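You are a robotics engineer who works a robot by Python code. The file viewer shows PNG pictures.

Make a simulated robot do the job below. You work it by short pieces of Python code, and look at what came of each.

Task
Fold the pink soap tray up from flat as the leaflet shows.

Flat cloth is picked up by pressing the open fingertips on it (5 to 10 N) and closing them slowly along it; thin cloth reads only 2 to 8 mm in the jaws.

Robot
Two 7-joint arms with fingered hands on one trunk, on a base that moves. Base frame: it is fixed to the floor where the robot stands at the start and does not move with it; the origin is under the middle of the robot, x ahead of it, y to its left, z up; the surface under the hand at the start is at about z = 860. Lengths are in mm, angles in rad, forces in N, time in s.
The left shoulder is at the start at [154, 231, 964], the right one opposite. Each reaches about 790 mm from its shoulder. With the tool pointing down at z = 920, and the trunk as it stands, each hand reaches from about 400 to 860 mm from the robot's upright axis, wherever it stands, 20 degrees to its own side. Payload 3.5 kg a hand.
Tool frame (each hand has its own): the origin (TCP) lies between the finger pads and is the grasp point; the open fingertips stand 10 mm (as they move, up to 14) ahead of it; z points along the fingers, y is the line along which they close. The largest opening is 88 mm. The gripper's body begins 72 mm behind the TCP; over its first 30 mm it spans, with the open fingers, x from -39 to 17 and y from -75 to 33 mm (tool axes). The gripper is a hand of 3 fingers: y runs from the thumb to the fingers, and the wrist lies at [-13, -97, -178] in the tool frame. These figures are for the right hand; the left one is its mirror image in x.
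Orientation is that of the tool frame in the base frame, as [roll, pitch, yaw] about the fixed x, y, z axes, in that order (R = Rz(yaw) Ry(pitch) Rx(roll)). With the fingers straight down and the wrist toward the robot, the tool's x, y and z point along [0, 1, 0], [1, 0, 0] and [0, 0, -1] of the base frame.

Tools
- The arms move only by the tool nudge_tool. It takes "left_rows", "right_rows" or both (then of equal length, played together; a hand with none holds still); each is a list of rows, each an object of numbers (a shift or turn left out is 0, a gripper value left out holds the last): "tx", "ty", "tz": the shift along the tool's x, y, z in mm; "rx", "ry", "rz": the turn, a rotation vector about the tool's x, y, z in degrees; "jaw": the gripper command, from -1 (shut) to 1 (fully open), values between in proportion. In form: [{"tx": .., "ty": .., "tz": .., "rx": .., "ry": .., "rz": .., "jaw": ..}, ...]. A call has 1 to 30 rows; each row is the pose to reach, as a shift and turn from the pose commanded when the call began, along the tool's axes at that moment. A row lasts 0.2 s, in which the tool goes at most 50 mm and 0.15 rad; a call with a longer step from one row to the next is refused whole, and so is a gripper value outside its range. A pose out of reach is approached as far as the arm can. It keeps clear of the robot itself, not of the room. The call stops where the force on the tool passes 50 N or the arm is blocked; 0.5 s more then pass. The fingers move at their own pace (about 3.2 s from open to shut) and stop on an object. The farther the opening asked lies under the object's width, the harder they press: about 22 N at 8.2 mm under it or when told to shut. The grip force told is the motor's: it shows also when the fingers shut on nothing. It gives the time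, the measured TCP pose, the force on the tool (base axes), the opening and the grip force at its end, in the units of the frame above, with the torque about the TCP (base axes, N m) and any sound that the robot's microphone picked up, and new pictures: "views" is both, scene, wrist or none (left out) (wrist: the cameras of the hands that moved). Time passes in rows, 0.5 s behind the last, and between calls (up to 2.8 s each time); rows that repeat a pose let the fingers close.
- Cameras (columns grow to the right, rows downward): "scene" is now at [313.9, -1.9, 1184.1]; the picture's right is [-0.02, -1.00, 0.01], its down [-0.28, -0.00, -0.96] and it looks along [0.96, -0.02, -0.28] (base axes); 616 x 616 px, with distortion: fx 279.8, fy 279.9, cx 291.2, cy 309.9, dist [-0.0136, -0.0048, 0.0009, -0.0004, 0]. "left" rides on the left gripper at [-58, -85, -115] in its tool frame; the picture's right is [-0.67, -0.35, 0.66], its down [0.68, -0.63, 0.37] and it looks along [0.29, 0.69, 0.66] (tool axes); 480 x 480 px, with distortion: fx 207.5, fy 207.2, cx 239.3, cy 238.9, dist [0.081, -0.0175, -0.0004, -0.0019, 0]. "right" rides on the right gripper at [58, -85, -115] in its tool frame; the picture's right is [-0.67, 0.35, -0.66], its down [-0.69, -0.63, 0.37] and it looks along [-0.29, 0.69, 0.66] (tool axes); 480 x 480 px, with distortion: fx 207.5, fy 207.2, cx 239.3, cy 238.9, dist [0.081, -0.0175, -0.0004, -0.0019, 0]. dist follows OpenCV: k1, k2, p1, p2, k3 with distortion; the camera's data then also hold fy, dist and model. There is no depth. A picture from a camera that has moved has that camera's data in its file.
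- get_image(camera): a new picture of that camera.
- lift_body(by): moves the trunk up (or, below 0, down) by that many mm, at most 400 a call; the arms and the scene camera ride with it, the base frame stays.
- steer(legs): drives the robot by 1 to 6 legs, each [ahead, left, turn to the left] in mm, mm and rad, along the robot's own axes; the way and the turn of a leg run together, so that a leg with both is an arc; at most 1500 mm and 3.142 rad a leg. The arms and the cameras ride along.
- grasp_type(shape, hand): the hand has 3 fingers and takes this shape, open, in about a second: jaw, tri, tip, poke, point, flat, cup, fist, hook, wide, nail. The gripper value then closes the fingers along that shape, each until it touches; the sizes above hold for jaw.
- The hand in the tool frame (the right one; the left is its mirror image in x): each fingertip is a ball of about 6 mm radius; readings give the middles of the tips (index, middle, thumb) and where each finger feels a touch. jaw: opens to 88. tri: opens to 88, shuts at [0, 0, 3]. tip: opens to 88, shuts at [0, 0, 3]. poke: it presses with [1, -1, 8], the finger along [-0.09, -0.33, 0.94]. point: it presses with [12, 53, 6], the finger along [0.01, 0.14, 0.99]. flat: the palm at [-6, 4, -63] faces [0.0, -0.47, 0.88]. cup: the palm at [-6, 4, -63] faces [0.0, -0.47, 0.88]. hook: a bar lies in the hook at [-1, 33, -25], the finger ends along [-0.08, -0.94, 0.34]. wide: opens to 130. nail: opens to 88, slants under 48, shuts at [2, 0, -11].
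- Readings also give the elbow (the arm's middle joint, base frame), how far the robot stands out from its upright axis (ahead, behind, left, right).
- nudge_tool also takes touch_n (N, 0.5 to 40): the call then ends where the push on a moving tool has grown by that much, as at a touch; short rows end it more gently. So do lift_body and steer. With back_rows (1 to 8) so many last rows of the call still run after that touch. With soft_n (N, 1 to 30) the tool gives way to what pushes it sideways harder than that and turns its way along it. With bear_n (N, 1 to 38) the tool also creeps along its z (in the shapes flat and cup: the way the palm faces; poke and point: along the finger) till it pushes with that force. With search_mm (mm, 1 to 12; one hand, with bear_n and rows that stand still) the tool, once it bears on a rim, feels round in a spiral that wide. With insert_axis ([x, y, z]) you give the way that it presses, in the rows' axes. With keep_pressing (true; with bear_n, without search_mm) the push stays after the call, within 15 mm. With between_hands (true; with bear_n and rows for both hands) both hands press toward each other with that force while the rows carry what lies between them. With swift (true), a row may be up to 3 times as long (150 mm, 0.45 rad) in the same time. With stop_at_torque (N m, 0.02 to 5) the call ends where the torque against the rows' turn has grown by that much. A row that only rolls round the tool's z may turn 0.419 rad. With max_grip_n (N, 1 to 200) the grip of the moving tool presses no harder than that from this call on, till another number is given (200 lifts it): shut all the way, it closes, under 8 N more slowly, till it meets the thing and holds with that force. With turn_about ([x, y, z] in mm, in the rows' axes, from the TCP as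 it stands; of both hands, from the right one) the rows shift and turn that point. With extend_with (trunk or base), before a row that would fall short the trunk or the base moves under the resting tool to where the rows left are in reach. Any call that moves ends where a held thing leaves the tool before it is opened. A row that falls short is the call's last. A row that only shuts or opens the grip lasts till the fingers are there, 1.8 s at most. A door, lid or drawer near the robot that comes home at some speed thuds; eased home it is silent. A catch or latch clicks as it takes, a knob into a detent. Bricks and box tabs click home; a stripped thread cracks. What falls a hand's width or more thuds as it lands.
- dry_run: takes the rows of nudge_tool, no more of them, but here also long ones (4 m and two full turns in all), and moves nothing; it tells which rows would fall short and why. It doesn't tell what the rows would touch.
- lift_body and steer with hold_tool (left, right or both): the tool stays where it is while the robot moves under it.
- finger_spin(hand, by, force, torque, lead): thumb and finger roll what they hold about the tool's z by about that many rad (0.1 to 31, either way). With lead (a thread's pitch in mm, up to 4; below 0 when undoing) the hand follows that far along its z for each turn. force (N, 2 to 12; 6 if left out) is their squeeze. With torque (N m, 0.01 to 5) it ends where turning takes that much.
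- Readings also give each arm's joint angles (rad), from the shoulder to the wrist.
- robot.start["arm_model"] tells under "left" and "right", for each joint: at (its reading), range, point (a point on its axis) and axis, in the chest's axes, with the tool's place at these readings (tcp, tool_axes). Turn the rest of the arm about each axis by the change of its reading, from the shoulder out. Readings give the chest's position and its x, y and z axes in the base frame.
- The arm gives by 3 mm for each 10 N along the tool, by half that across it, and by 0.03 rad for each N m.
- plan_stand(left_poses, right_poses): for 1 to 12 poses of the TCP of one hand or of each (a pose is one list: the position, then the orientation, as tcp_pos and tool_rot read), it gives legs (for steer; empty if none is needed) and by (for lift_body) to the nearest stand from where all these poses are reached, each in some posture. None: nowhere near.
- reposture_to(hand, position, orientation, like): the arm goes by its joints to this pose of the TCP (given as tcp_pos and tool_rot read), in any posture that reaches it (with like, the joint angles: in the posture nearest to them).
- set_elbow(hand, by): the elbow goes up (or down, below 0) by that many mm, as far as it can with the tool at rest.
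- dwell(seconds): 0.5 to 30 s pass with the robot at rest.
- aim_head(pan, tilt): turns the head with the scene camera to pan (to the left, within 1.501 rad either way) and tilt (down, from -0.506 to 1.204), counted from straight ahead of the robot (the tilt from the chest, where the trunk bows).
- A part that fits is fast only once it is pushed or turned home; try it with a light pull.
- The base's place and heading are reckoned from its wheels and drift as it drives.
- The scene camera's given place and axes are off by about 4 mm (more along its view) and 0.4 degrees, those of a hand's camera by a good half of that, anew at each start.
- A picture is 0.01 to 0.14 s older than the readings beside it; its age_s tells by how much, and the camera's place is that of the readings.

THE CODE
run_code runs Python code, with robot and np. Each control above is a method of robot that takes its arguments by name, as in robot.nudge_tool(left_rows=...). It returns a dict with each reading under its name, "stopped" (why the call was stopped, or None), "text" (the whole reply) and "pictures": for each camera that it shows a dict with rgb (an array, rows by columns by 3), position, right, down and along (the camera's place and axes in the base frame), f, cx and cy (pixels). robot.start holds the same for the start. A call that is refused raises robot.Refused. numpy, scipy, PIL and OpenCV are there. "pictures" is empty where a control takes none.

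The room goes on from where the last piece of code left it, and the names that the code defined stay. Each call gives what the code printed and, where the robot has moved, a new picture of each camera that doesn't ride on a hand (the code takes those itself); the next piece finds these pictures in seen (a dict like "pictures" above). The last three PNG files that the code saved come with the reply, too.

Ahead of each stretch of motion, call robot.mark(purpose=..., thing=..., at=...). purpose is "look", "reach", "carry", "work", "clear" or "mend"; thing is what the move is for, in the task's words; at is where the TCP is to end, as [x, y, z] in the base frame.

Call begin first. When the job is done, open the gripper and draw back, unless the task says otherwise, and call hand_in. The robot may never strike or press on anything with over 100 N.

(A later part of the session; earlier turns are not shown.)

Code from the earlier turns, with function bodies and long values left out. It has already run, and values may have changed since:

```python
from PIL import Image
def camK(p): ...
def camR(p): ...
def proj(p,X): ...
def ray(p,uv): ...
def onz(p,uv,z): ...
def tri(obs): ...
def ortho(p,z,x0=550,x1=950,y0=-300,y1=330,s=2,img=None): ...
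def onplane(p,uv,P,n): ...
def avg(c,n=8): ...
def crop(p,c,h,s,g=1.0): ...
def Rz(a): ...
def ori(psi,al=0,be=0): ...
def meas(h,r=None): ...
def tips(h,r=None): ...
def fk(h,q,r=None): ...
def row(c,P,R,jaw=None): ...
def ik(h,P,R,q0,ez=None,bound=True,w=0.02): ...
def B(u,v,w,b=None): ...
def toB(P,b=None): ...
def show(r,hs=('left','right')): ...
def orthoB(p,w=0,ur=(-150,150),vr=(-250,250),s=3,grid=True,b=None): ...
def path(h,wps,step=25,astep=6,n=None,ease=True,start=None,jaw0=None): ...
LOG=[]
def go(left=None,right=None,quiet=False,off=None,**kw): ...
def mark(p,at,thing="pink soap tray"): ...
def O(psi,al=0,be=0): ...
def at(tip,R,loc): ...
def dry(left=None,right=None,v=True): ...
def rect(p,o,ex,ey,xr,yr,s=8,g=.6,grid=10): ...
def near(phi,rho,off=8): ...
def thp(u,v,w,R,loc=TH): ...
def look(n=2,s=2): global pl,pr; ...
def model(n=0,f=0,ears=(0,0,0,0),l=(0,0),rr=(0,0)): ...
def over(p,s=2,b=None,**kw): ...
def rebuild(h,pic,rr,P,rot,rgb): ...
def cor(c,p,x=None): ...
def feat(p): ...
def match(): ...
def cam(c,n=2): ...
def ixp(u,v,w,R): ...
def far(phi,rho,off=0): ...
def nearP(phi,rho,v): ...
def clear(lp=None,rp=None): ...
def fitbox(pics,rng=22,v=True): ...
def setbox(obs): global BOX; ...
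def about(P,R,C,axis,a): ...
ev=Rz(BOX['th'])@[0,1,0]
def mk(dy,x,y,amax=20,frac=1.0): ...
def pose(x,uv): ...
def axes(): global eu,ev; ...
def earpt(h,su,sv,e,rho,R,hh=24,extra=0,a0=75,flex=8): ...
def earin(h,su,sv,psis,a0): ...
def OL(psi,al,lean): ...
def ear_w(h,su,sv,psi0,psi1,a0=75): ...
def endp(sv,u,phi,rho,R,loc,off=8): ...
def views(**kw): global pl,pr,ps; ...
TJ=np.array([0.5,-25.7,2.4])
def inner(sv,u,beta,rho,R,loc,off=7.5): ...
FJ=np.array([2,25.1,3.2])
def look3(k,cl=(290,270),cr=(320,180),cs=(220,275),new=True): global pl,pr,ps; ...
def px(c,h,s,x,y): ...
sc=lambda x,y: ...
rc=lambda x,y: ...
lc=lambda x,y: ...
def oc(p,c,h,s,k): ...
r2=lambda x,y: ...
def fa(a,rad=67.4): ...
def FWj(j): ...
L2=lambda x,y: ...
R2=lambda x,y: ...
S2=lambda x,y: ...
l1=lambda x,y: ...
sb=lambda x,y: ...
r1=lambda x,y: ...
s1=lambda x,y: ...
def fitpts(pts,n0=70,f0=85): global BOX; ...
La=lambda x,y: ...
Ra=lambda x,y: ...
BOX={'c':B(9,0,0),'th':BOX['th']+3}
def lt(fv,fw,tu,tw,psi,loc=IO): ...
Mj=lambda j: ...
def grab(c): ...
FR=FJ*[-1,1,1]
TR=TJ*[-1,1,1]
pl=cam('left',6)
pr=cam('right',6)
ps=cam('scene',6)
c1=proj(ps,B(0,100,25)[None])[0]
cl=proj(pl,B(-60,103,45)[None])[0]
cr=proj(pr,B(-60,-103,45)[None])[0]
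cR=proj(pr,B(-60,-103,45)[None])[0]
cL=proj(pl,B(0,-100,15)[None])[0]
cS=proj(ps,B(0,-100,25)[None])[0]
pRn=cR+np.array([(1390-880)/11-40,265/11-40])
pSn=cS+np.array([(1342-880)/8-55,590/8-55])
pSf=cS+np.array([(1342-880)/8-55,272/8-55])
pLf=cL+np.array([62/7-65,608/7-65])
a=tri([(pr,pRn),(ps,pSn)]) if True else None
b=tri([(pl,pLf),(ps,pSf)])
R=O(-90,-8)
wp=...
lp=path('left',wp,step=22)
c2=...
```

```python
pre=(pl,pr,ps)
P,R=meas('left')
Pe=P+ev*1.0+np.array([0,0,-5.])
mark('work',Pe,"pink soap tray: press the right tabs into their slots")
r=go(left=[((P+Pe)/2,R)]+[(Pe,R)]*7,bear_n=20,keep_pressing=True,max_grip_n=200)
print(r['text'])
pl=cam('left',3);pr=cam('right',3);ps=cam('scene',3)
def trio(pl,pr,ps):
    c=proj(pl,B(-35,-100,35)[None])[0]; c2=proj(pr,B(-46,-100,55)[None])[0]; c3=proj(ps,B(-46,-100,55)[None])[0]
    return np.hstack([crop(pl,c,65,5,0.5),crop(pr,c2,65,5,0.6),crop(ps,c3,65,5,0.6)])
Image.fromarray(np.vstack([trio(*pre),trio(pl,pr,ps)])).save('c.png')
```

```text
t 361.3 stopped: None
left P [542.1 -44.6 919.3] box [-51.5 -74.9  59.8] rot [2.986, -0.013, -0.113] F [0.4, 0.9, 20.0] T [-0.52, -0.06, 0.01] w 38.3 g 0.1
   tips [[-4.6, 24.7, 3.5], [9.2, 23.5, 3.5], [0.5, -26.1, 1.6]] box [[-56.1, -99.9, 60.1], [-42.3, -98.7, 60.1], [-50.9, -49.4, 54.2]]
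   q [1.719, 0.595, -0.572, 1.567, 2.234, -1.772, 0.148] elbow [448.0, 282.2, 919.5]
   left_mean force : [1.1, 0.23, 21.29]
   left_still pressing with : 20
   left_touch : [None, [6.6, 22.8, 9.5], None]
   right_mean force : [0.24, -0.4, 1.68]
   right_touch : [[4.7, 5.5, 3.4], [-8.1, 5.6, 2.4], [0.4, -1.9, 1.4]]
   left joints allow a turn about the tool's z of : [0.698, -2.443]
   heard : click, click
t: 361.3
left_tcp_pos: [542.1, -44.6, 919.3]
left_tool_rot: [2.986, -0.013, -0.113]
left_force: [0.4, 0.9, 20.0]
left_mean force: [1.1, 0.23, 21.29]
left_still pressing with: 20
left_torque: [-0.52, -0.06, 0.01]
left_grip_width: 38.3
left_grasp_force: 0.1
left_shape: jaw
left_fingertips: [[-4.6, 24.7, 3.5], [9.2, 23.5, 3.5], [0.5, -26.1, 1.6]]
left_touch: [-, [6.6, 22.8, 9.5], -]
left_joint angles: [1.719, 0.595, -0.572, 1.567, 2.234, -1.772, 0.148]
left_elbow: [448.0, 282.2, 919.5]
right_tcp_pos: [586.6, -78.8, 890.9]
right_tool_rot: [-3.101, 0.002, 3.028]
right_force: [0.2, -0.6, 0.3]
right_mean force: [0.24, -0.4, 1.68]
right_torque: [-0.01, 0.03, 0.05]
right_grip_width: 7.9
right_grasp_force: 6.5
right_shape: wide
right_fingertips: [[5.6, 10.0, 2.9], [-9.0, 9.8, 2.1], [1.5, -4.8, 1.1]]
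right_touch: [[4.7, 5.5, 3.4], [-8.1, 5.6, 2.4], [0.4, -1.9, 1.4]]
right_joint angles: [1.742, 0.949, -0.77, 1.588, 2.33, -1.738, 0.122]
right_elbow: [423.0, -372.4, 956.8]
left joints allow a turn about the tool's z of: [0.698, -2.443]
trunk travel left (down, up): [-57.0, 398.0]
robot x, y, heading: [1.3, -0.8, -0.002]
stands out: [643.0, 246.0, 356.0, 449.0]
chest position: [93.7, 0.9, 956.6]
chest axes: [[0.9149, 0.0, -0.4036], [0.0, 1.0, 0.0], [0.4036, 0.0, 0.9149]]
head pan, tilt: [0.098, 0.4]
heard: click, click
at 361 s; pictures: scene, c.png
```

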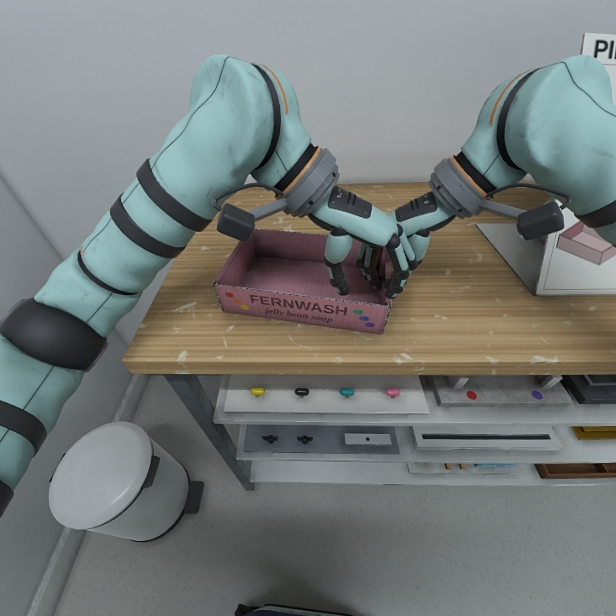

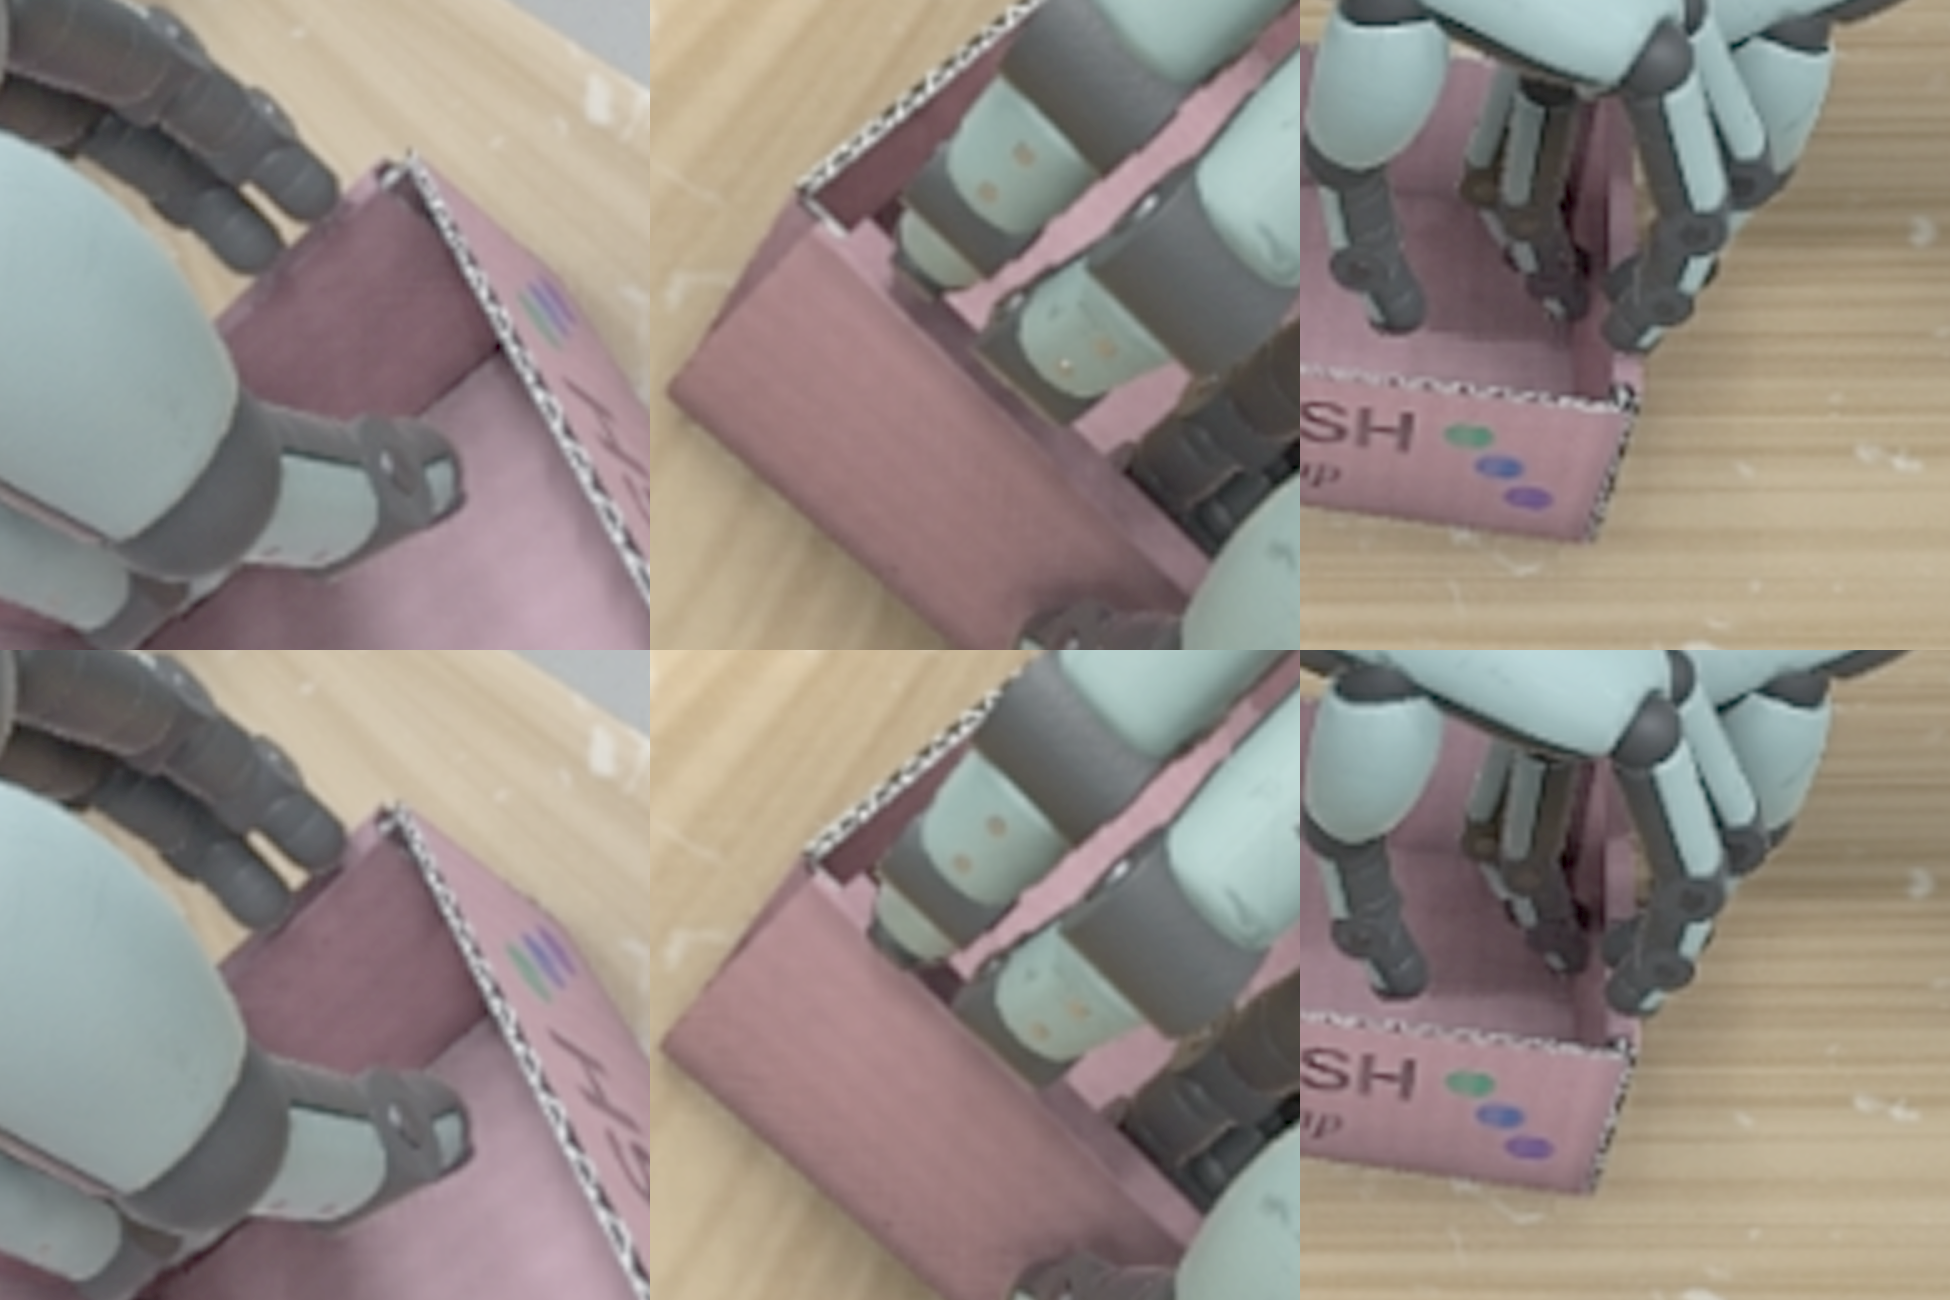

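```python
ps=cam('scene',6)
im=orthoB(ps,53,(-90,90),(-130,130),6)
Image.fromarray(np.array(im)).save('a.png')
```

```text
at 361 s; pictures: a.png
```

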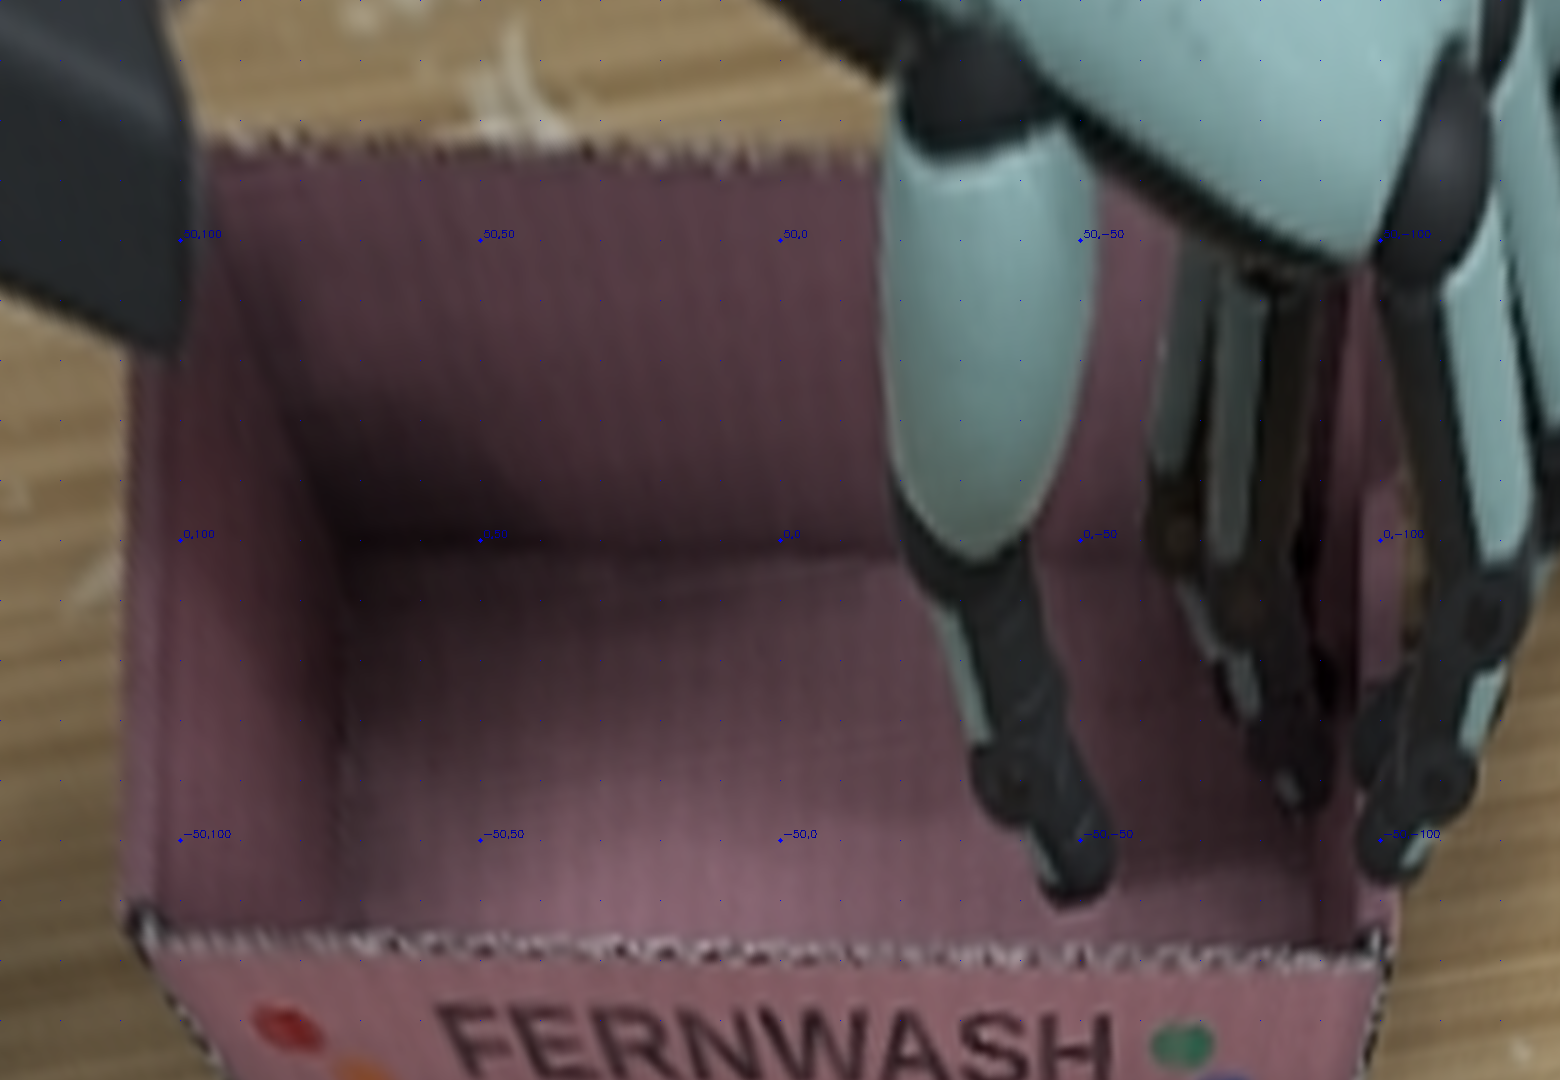

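```python
BOX={'c':B(-1,3,0),'th':BOX['th']-1.0}; axes()
Rl=O(-90,4); Rr=O(90,-8)
Pl0,Rl0=meas('left'); Pr0,Rr0=meas('right')
lp=path('left',[(*thp(-47,-96,72,O(-90,-7),FJ),-0.12),(*thp(-40,-25,80,O(-90,-3),FJ),-0.12),(B(-4,88,76),Rl,-0.2),(B(0,103.3,58),Rl,-0.3),(B(0,103.3,29),Rl,-0.55)],step=22)
lp+= [(lp[-1][0],Rl,-1.0)]
rp=[(Pr0,Rr0,-1.0)]*2+[(Pr0,Rr0,-0.6)]*5
rp+=path('right',[(Pr0+[0,0,22],O(90,2),-0.55),(B(-3,-92,76),O(90,0),-0.48),(*thp(-38,20,80,O(90,-4),FR),-0.41),(*thp(-45,82,70,Rr,FR),-0.41),(*thp(-45,101.5,66,Rr,FR),-0.41)],step=22,jaw0=-0.6)
print(len(lp),len(rp)); print(clear(lp,rp))
for i in range(max(len(lp),len(rp))):
    x=lp[min(i,len(lp)-1)];y=rp[min(i,len(rp)-1)]
    print(toB(x[0]+x[1]@FJ).round(0),toB(x[0]+x[1]@TJ).round(0),round(x[2],2),'|',toB(y[0]+y[1]@FR).round(0),toB(y[0]+y[1]@TR).round(0),round(y[2],2))
dry(left=lp,right=rp)
```

```text
15 20
[ 4.  2.  2.  7. 16. 23. 32. 43. 58. 62. 64. 47. 35. 26. 17.  7.  2.  0.  3.  3.]
[-47. -98.  70.] [-49. -48.  64.] -0.12 | [  1. -82.  27.] [   0. -133.   30.] -1.0
[-47. -89.  74.] [-48. -38.  69.] -0.12 | [  1. -82.  27.] [   0. -133.   30.] -1.0
[-46. -72.  77.] [-47. -21.  73.] -0.12 | [  1. -82.  27.] [   0. -133.   30.] -0.6
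[-44. -49.  80.] [-45.   2.  77.] -0.12 | [  1. -82.  27.] [   0. -133.   30.] -0.6
[-40. -27.  80.] [-42.  24.  78.] -0.12 | [  1. -82.  27.] [   0. -133.   30.] -0.6
[-35.  -8.  79.] [-36.  43.  79.] -0.13 | [  1. -82.  27.] [   0. -133.   30.] -0.6
[-27.  10.  78.] [-29.  61.  79.] -0.15 | [  1. -82.  27.] [   0. -133.   30.] -0.6
[-18.  28.  77.] [-20.  79.  78.] -0.17 | [  1. -82.  39.] [   0. -133.   41.] -0.58
[-9. 46. 74.] [-11.  97.  77.] -0.18 | [  1. -82.  52.] [  -0. -132.   55.] -0.54
[-2. 63. 71.] [ -4. 114.  75.] -0.2 | [ -0. -71.  71.] [  -2. -122.   72.] -0.49
[ 2. 78. 56.] [  0. 129.  60.] -0.29 | [ -5. -55.  75.] [  -6. -106.   75.] -0.47
[ 2. 78. 42.] [  0. 129.  46.] -0.39 | [-14. -37.  77.] [-15. -88.  76.] -0.45
[ 2. 78. 32.] [  0. 129.  36.] -0.48 | [-24. -19.  78.] [-25. -70.  77.] -0.44
[ 2. 78. 24.] [  0. 129.  28.] -0.55 | [-32.  -1.  79.] [-34. -52.  77.] -0.43
[ 2. 78. 24.] [  0. 129.  28.] -1.0 | [-38.  18.  80.] [-39. -33.  77.] -0.41
[ 2. 78. 24.] [  0. 129.  28.] -1.0 | [-40.  38.  79.] [-42. -13.  75.] -0.41
[ 2. 78. 24.] [  0. 129.  28.] -1.0 | [-43.  59.  75.] [-44.   8.  70.] -0.41
[ 2. 78. 24.] [  0. 129.  28.] -1.0 | [-45.  77.  71.] [-46.  27.  65.] -0.41
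[ 2. 78. 24.] [  0. 129.  28.] -1.0 | [-45.  91.  68.] [-47.  40.  62.] -0.41
[ 2. 78. 24.] [  0. 129.  28.] -1.0 | [-45. 102.  66.] [-46.  51.  60.] -0.41
every row is in reach
left fingertips at the last pose, as now bent (base frame): [[607.0, 107.0, 877.0], [621.0, 106.0, 876.0], [619.0, 156.0, 882.0]]
right fingertips at the last pose, as now bent (base frame): [[562.0, 120.0, 923.0], [576.0, 118.0, 924.0], [564.0, 103.0, 923.0]]
at 361 s; pictures: scene
```

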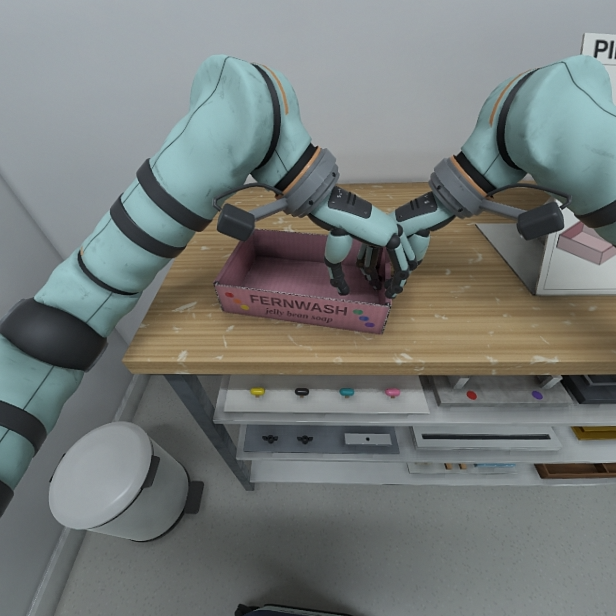

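```python
mark('reach',lp[-1][0],"pink soap tray: left inner wall")
r=go(left=lp,right=rp,off={'left':[0.5,-0.5,-4.5]},max_grip_n=6)
views()
def trioL(pl,pr,ps):
    c=proj(pr,B(-35,100,35)[None])[0]; c2=proj(pl,B(-46,100,55)[None])[0]; c3=proj(ps,B(-46,100,55)[None])[0]
    return np.hstack([crop(pr,c,65,5,0.5),crop(pl,c2,65,5,0.6),crop(ps,c3,65,5,0.6)])
Image.fromarray(trioL(pl,pr,ps)).save('c.png')
```

```text
t 366.5 stopped: None
left P [614.9 129.7 884.5] box [  0.6 103.4  25. ] rot [-3.054, 0.01, -0.128] F [0.1, -0.8, 0.2] T [-0.02, 0.0, 0.01] w 2.8 g 6.2
   tips [[-5.4, 6.0, 2.9], [8.8, 7.4, 3.5], [1.1, -8.5, 2.0]] box [[-4.9, 97.7, 21.6], [9.3, 96.4, 20.8], [1.6, 112.1, 23.7]]
   q [1.691, 0.864, -0.604, 1.344, 2.52, -2.154, -0.049] elbow [431.4, 358.3, 939.7]
right P [564.7 108.4 926.6] box [-46.5  75.8  67.1] rot [2.999, -0.004, 3.015] F [0.5, -0.3, 0.0] T [0.04, 0.0, -0.01] w 37.6 g 0.0
   tips [[4.7, 25.2, 3.1], [-9.0, 24.6, 2.8], [-0.5, -25.4, 1.9]] box [[-51.2, 101.2, 67.6], [-37.5, 100.6, 67.8], [-45.9, 51.0, 61.6]]
   q [1.913, 0.565, -0.826, 1.459, 2.049, -1.475, 0.276] elbow [457.0, -255.8, 970.6]
   left_touch : [[-4.4, 1.9, 3.5], [8.6, 2.4, 4.0], [0.2, -3.8, 1.9]]
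   left joints allow a turn about the tool's z of : [0.349, -1.745]
   right joints allow a turn about the tool's z of : [2.443, -1.047]
at 367 s; pictures: scene, a.png, b.png, c.png
```

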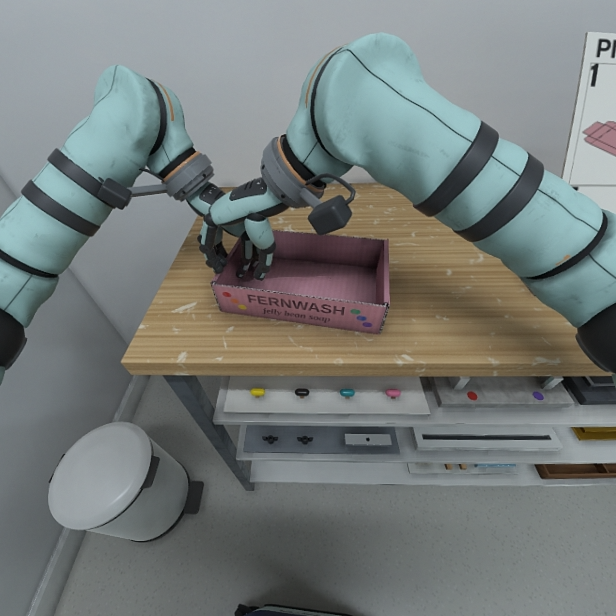

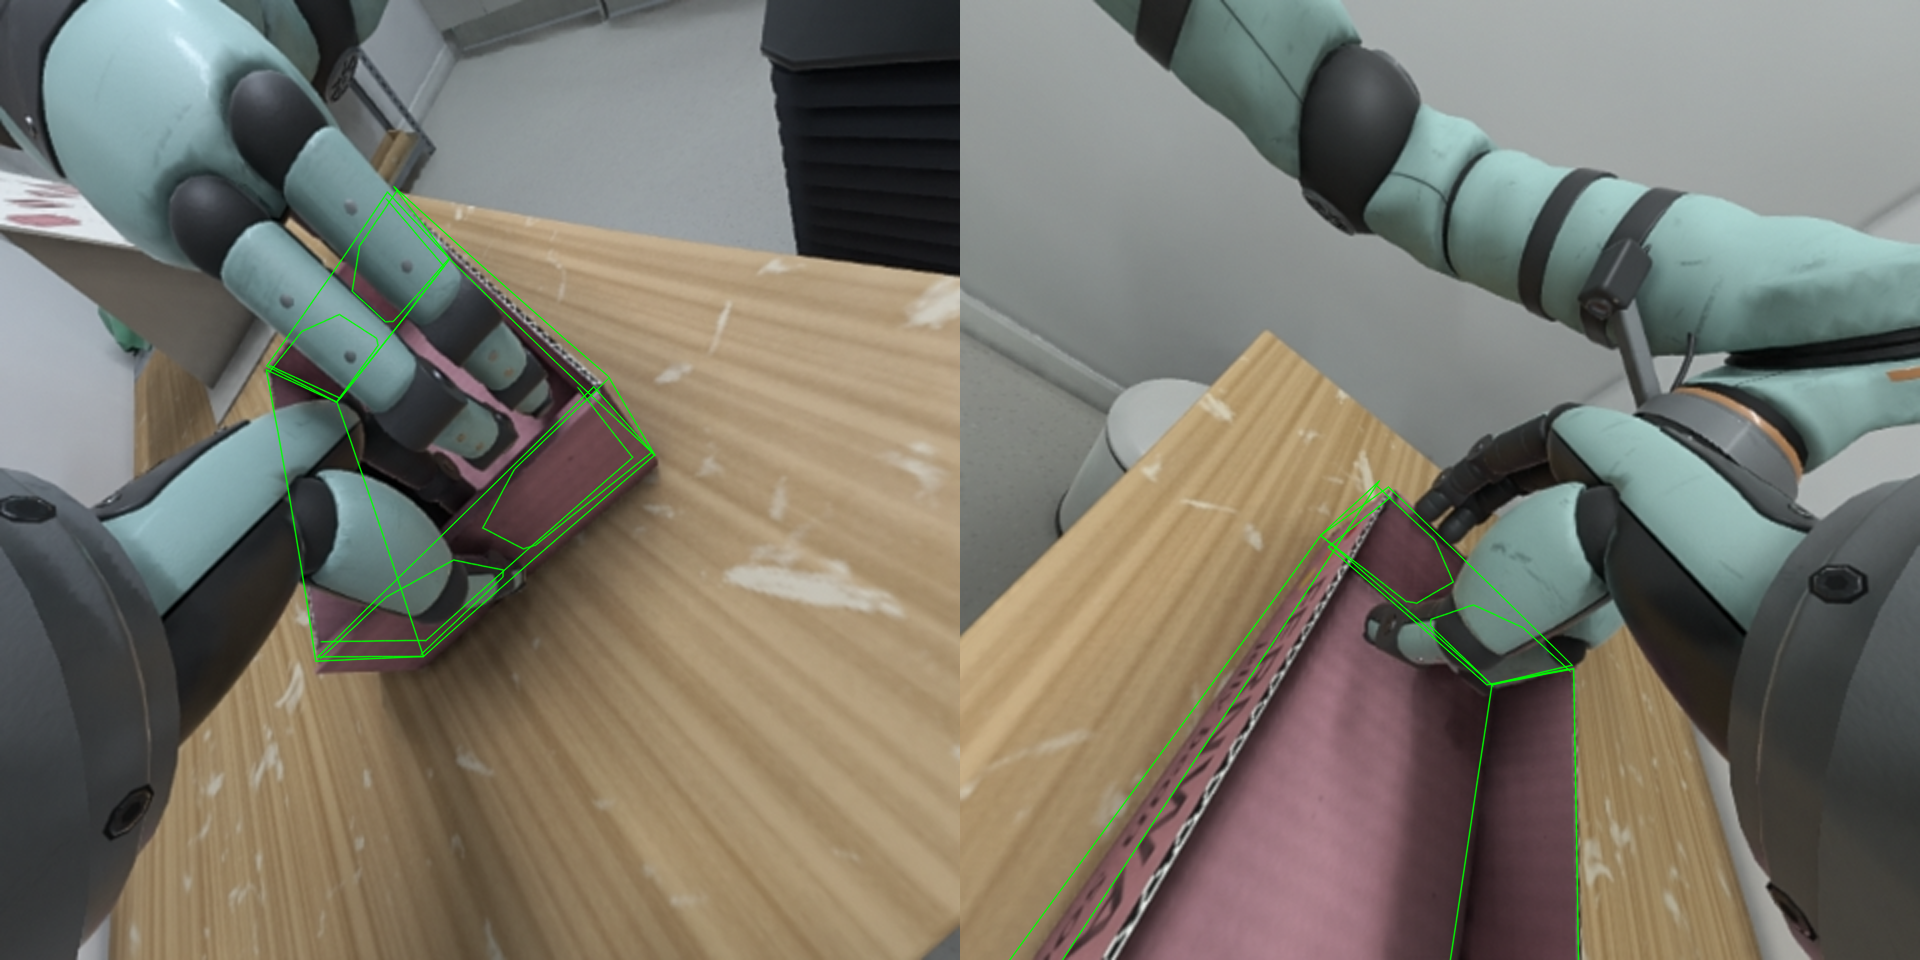

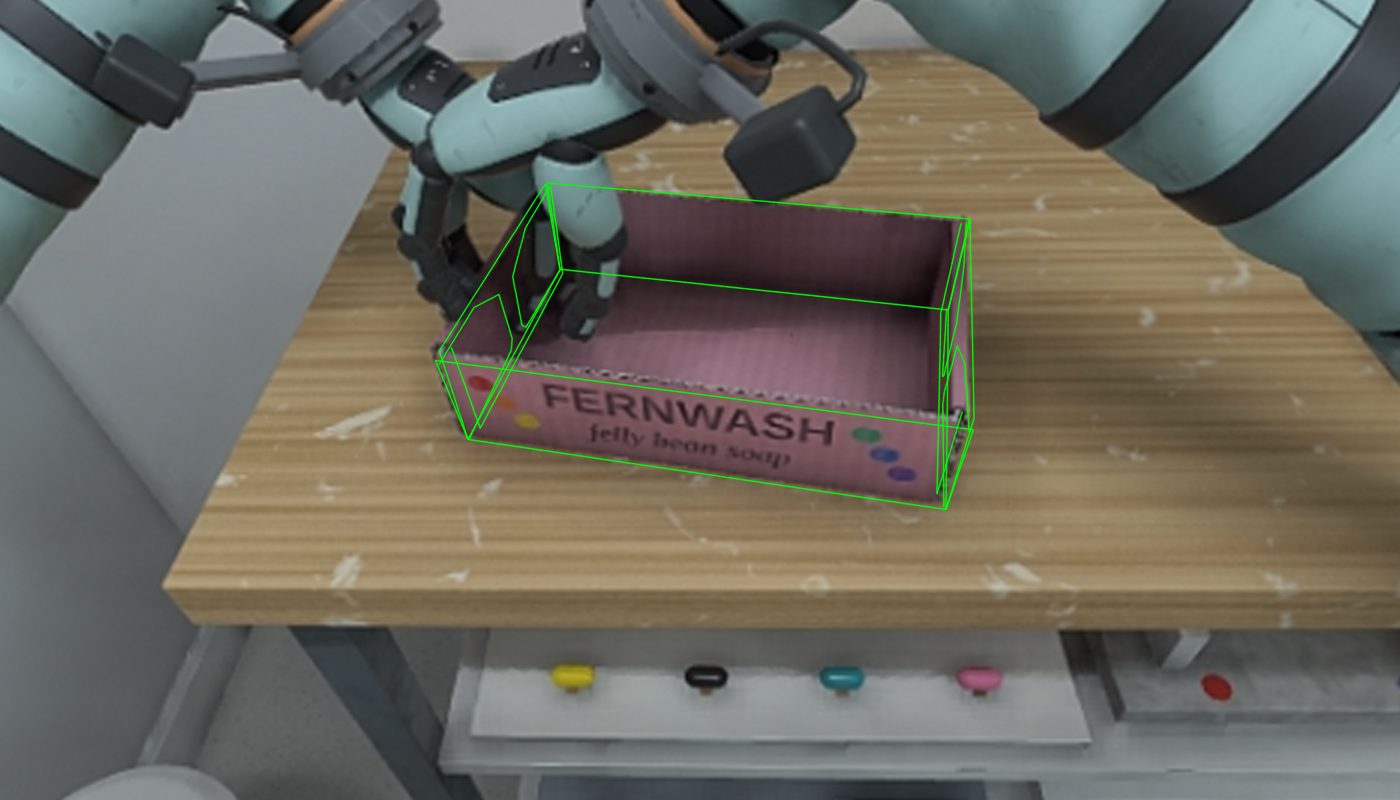

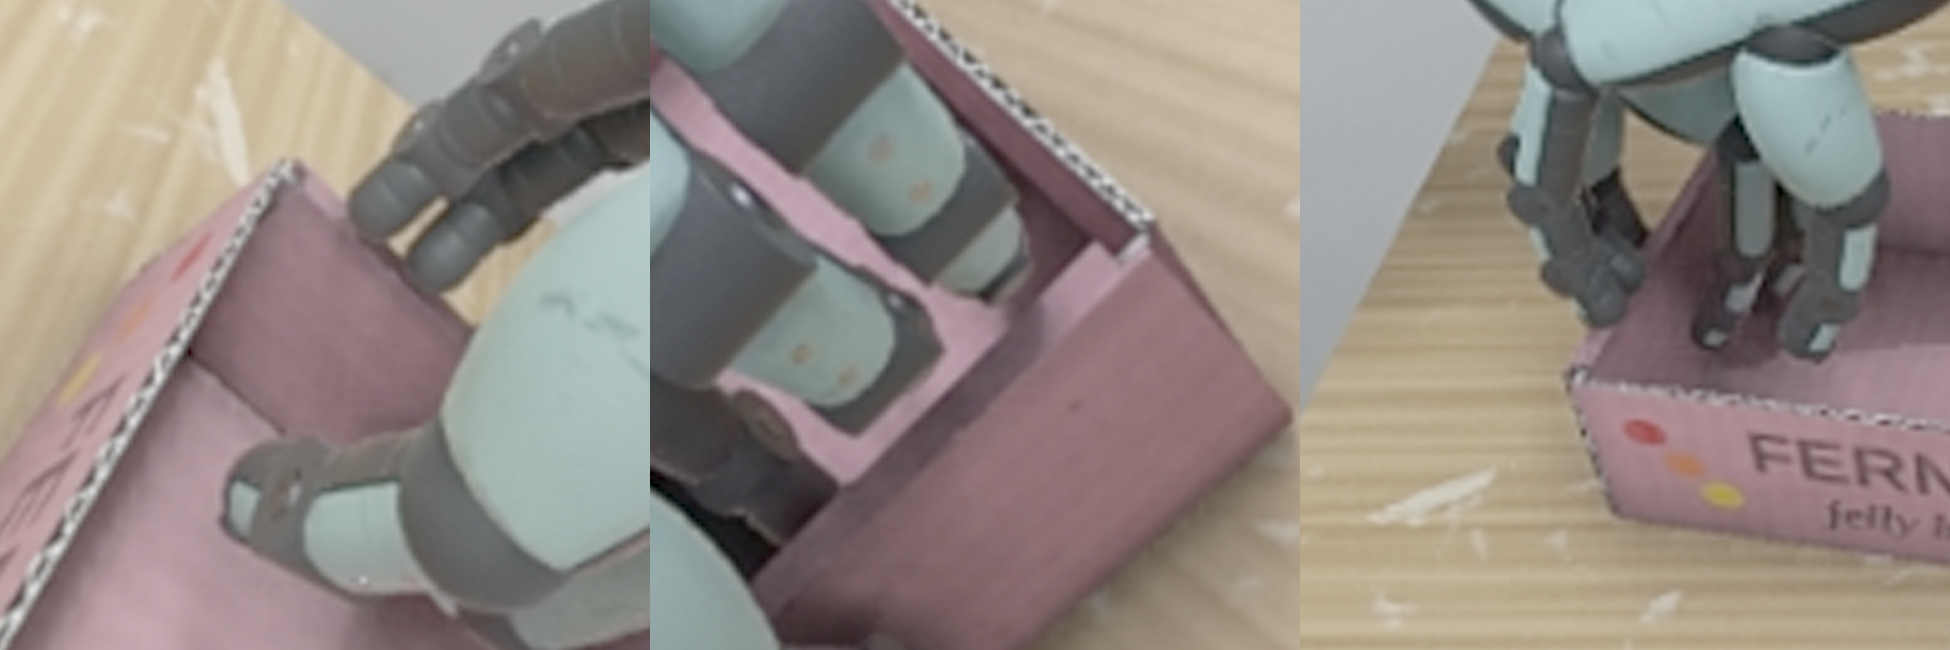

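```python
c=proj(pr,B(-35,100,35)[None])[0]; c2=proj(pl,B(-46,100,55)[None])[0]; c3=proj(ps,B(-46,100,55)[None])[0]
f=lambda c,x,y,k: c+np.array([(x-650*k)/5-65,y/5-65])
X,e=tri([(pl,f(c2,1095,240,1)),(pr,f(c,302,190,0))]); print(toB(X),e)
def onw(p,uv,w):
    v=ray(p,uv)[0];o=np.array(p['position'],float); t=(BOX['c'][2]+w-o[2])/v[2]; return toB(o+t*v).round(1)
for w in (53,55):
    print(w,onw(pl,f(c2,1095,240,1),w),onw(pl,f(c2,835,485,1),w),onw(pl,f(c2,1150,250,1),w),'|',onw(pr,f(c,302,190,0),w),onw(pr,f(c,340,222,0),w),onw(pr,f(c,305,170,0),w),onw(pr,f(c,475,325,0),w),'|',onw(ps,f(c3,1590,362,2),w),onw(ps,f(c3,1572,358,2),w))
```

```text
[-60.58 101.85  53.48] [1.7, 1.7]
53 [-62.3 102.   53. ] [-19.1 100.7  53. ] [-65.4 108.5  53. ] | [-58.6 102.3  53. ] [-49.6 103.1  53. ] [-59.9 106.6  53. ] [-15.4 108.5  53. ] | [-59.  104.4  53. ] [-58.3 109.6  53. ]
55 [-62.2 103.7  55. ] [-20.  102.4  55. ] [-65.3 110.   55. ] | [-59.4 100.1  55. ] [-50.5 100.9  55. ] [-60.7 104.3  55. ] [-16.9 106.1  55. ] | [-61.1 103.   55. ] [-60.5 108.1  55. ]
at 367 s; pictures: none, as the robot has not moved
```

```python
pre=(pl,pr,ps)
P,R=meas('right')
Pe=P+ev*2.3+np.array([0,0,-7.])
mark('work',Pe,"pink soap tray: press the left tabs into their slots")
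r=go(right=[(P+ev*2.0+[0,0,-3.5],R)]+[(Pe,R)]*7,bear_n=20,keep_pressing=True,max_grip_n=200)
pl=cam('left',3);pr=cam('right',3);ps=cam('scene',3)
Image.fromarray(np.vstack([trioL(*pre),trioL(pl,pr,ps)])).save('c.png')
```

```text
t 368.6 stopped: None
right P [564.5 112.3 919.3] box [-47.2  79.7  59.8] rot [2.973, -0.008, 3.01] F [4.1, -1.9, 24.0] T [0.57, 0.09, -0.14] w 36.9 g 0.1
   tips [[4.7, 22.5, 3.2], [-9.2, 23.2, 2.9], [-0.5, -25.4, 1.9]] box [[-51.8, 102.4, 60.5], [-37.9, 103.0, 60.8], [-46.8, 54.9, 53.7]]
   q [1.885, 0.557, -0.82, 1.466, 2.016, -1.438, 0.262] elbow [453.7, -254.2, 960.3]
   left_mean force : [-0.01, 0.54, -0.05]
   left_touch : [[-4.8, 2.1, 3.6], [9.0, 3.1, 4.1], [-0.9, -3.9, 2.0]]
   right_mean force : [2.61, -0.22, 21.32]
   right_still pressing with : 20
   right_touch : [[7.6, 24.3, 9.8], [-12.6, 22.0, 9.3], None]
   right joints allow a turn about the tool's z of : [2.443, -1.222]
   heard : click, click
at 369 s; pictures: scene, c.png
```

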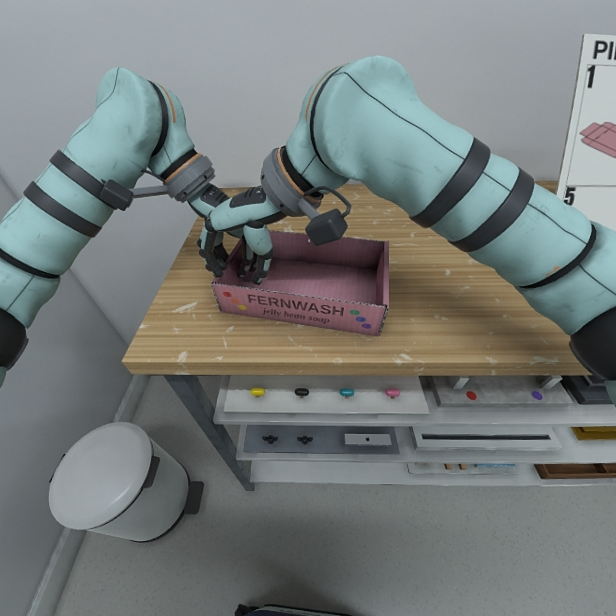

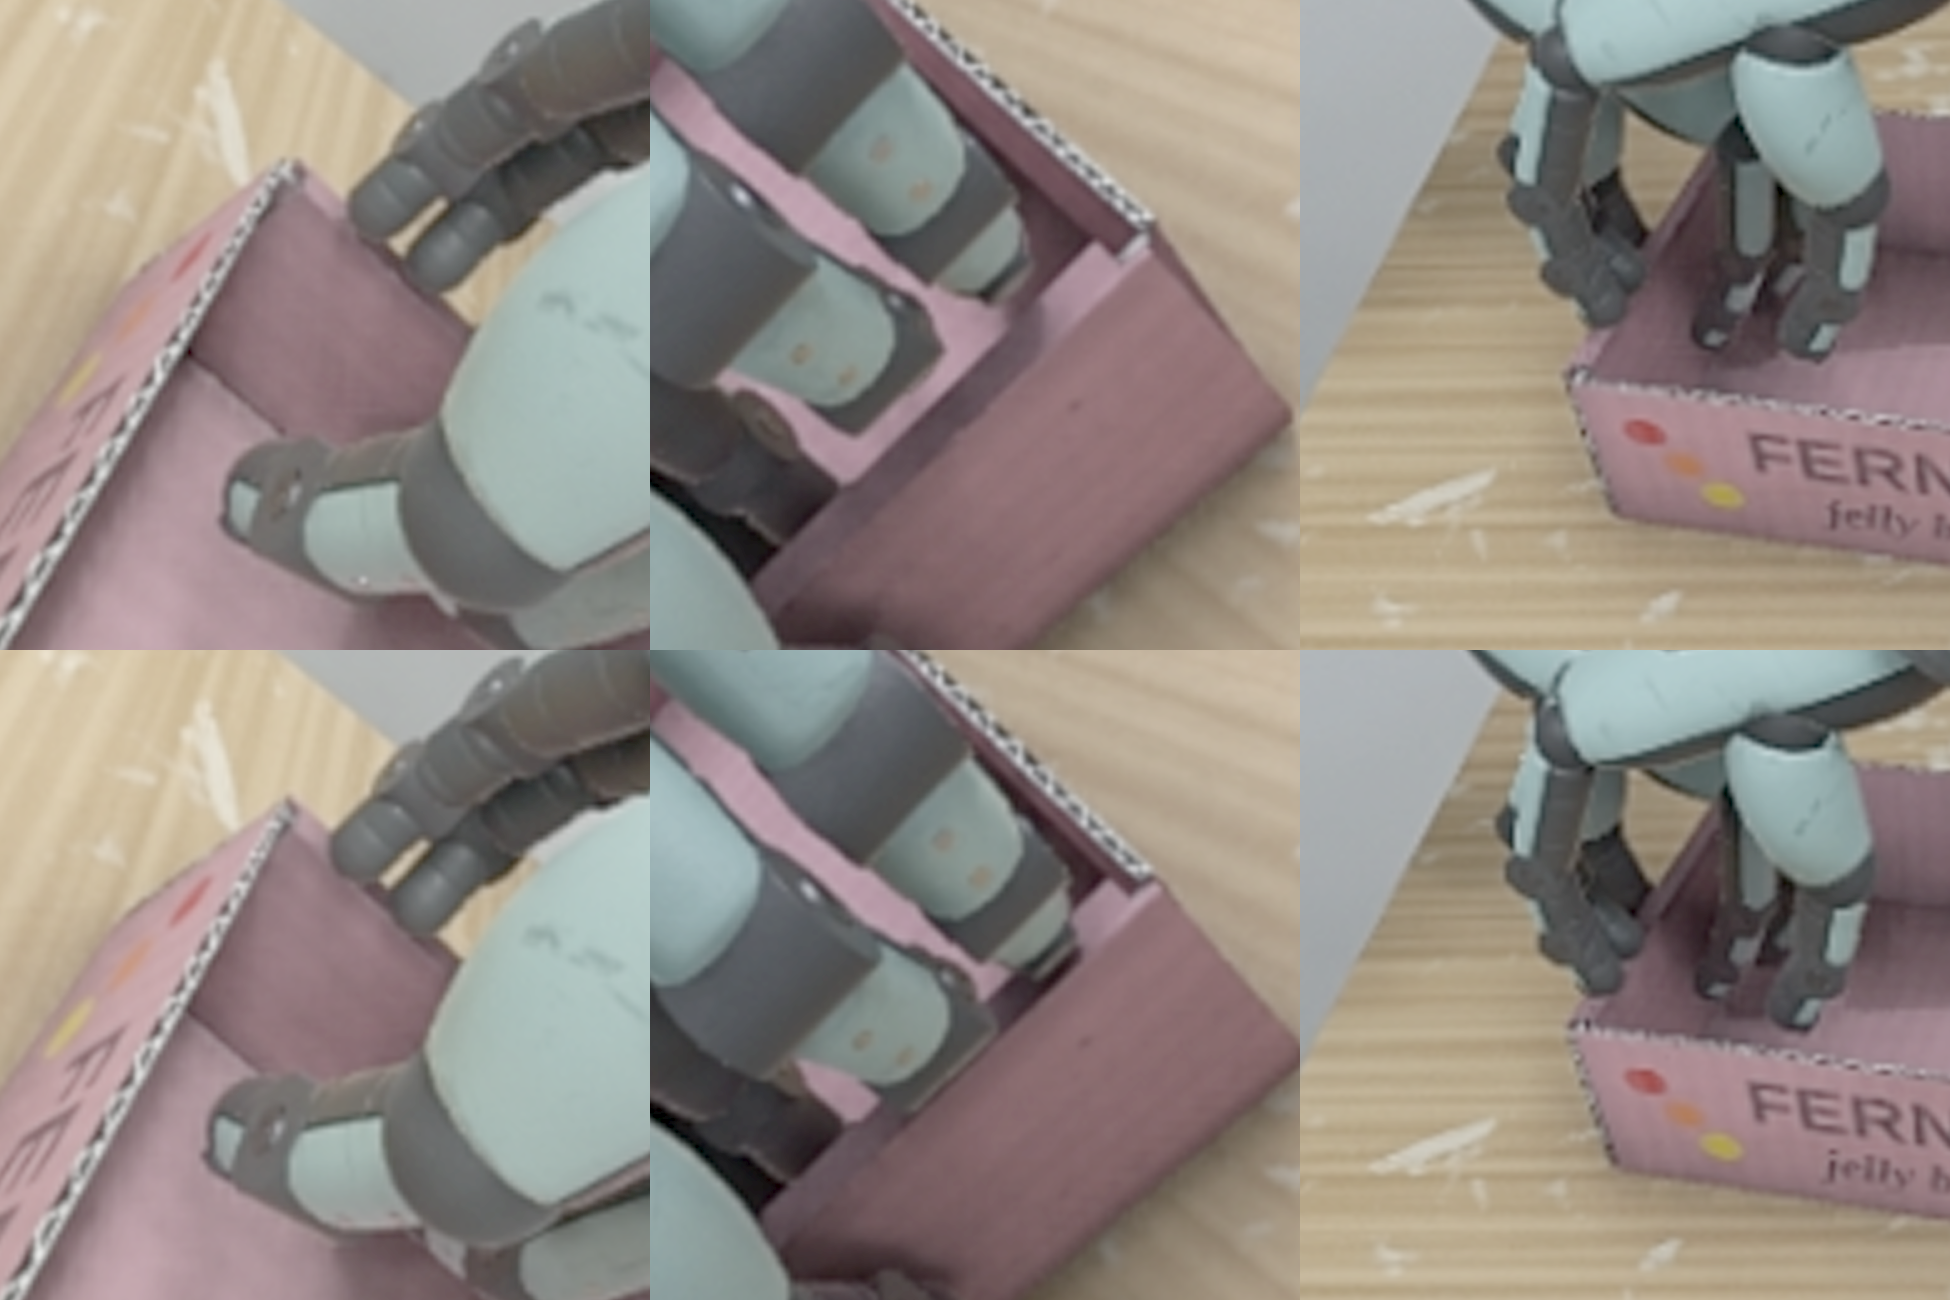

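```python
rp=path('right',[(*thp(-45,98,74,O(90,-8),FR),-0.41),(*thp(-44,30,105,O(88,-4),FR),-0.1),(B(-40,-105,165),O(80,3),0.35)],step=25)
print(clear(None,rp))
if dry(right=rp):
    mark('clear',rp[-1][0])
    r=go(right=rp,off={'right':[0,0.5,-6]})
    pl=cam('left',6);pr=cam('right',4);ps=cam('scene',4)
    cl=proj(pl,B(0,-100,15)[None])[0]; c2=proj(pl,B(-60,103,45)[None])[0]
    Image.fromarray(np.hstack([crop(pl,cl,65,7,0.5),crop(pl,c2,35,13,0.7)])).save('a.png')
    cr=proj(pr,B(0,0,25)[None])[0]; cs=proj(ps,B(0,0,25)[None])[0]
    Image.fromarray(np.hstack([crop(pr,cr,110,4,0.7),crop(ps,cs,110,4,0.7)])).save('b.png')
```

```text
[  3.   4.   7.  11.  22.  35.  52.  73.  93. 109. 120.]
every row is in reach
right fingertips at the last pose, as now bent (base frame): [[551.0, -45.0, 1014.0], [565.0, -50.0, 1014.0], [543.0, -93.0, 1019.0]]
t 372.1 stopped: None
right P [ 549.9  -68.3 1025.1] box [ -38.3 -101.3  165.6] rot [-3.059, 0.009, 2.841] F [0.0, -0.6, -1.1] T [-0.01, -0.01, -0.01] w 82.8 g 0.1
   tips [[5.9, 50.3, 1.8], [-10.1, 50.7, 4.3], [0.5, -49.7, 0.6]] box [[-35.6, -51.1, 159.6], [-19.7, -53.6, 157.2], [-47.3, -150.1, 169.1]]
   q [2.124, 1.012, -0.871, 1.559, 2.527, -1.887, 0.515] elbow [410.1, -361.7, 1055.0]
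   left_touch : [[-5.7, 3.0, 3.7], [8.4, 2.4, 2.7], [0.2, -3.7, 1.9]]
   right joints allow a turn about the tool's z of : [2.269, -0.524]
at 372 s; pictures: scene, a.png, b.png
```

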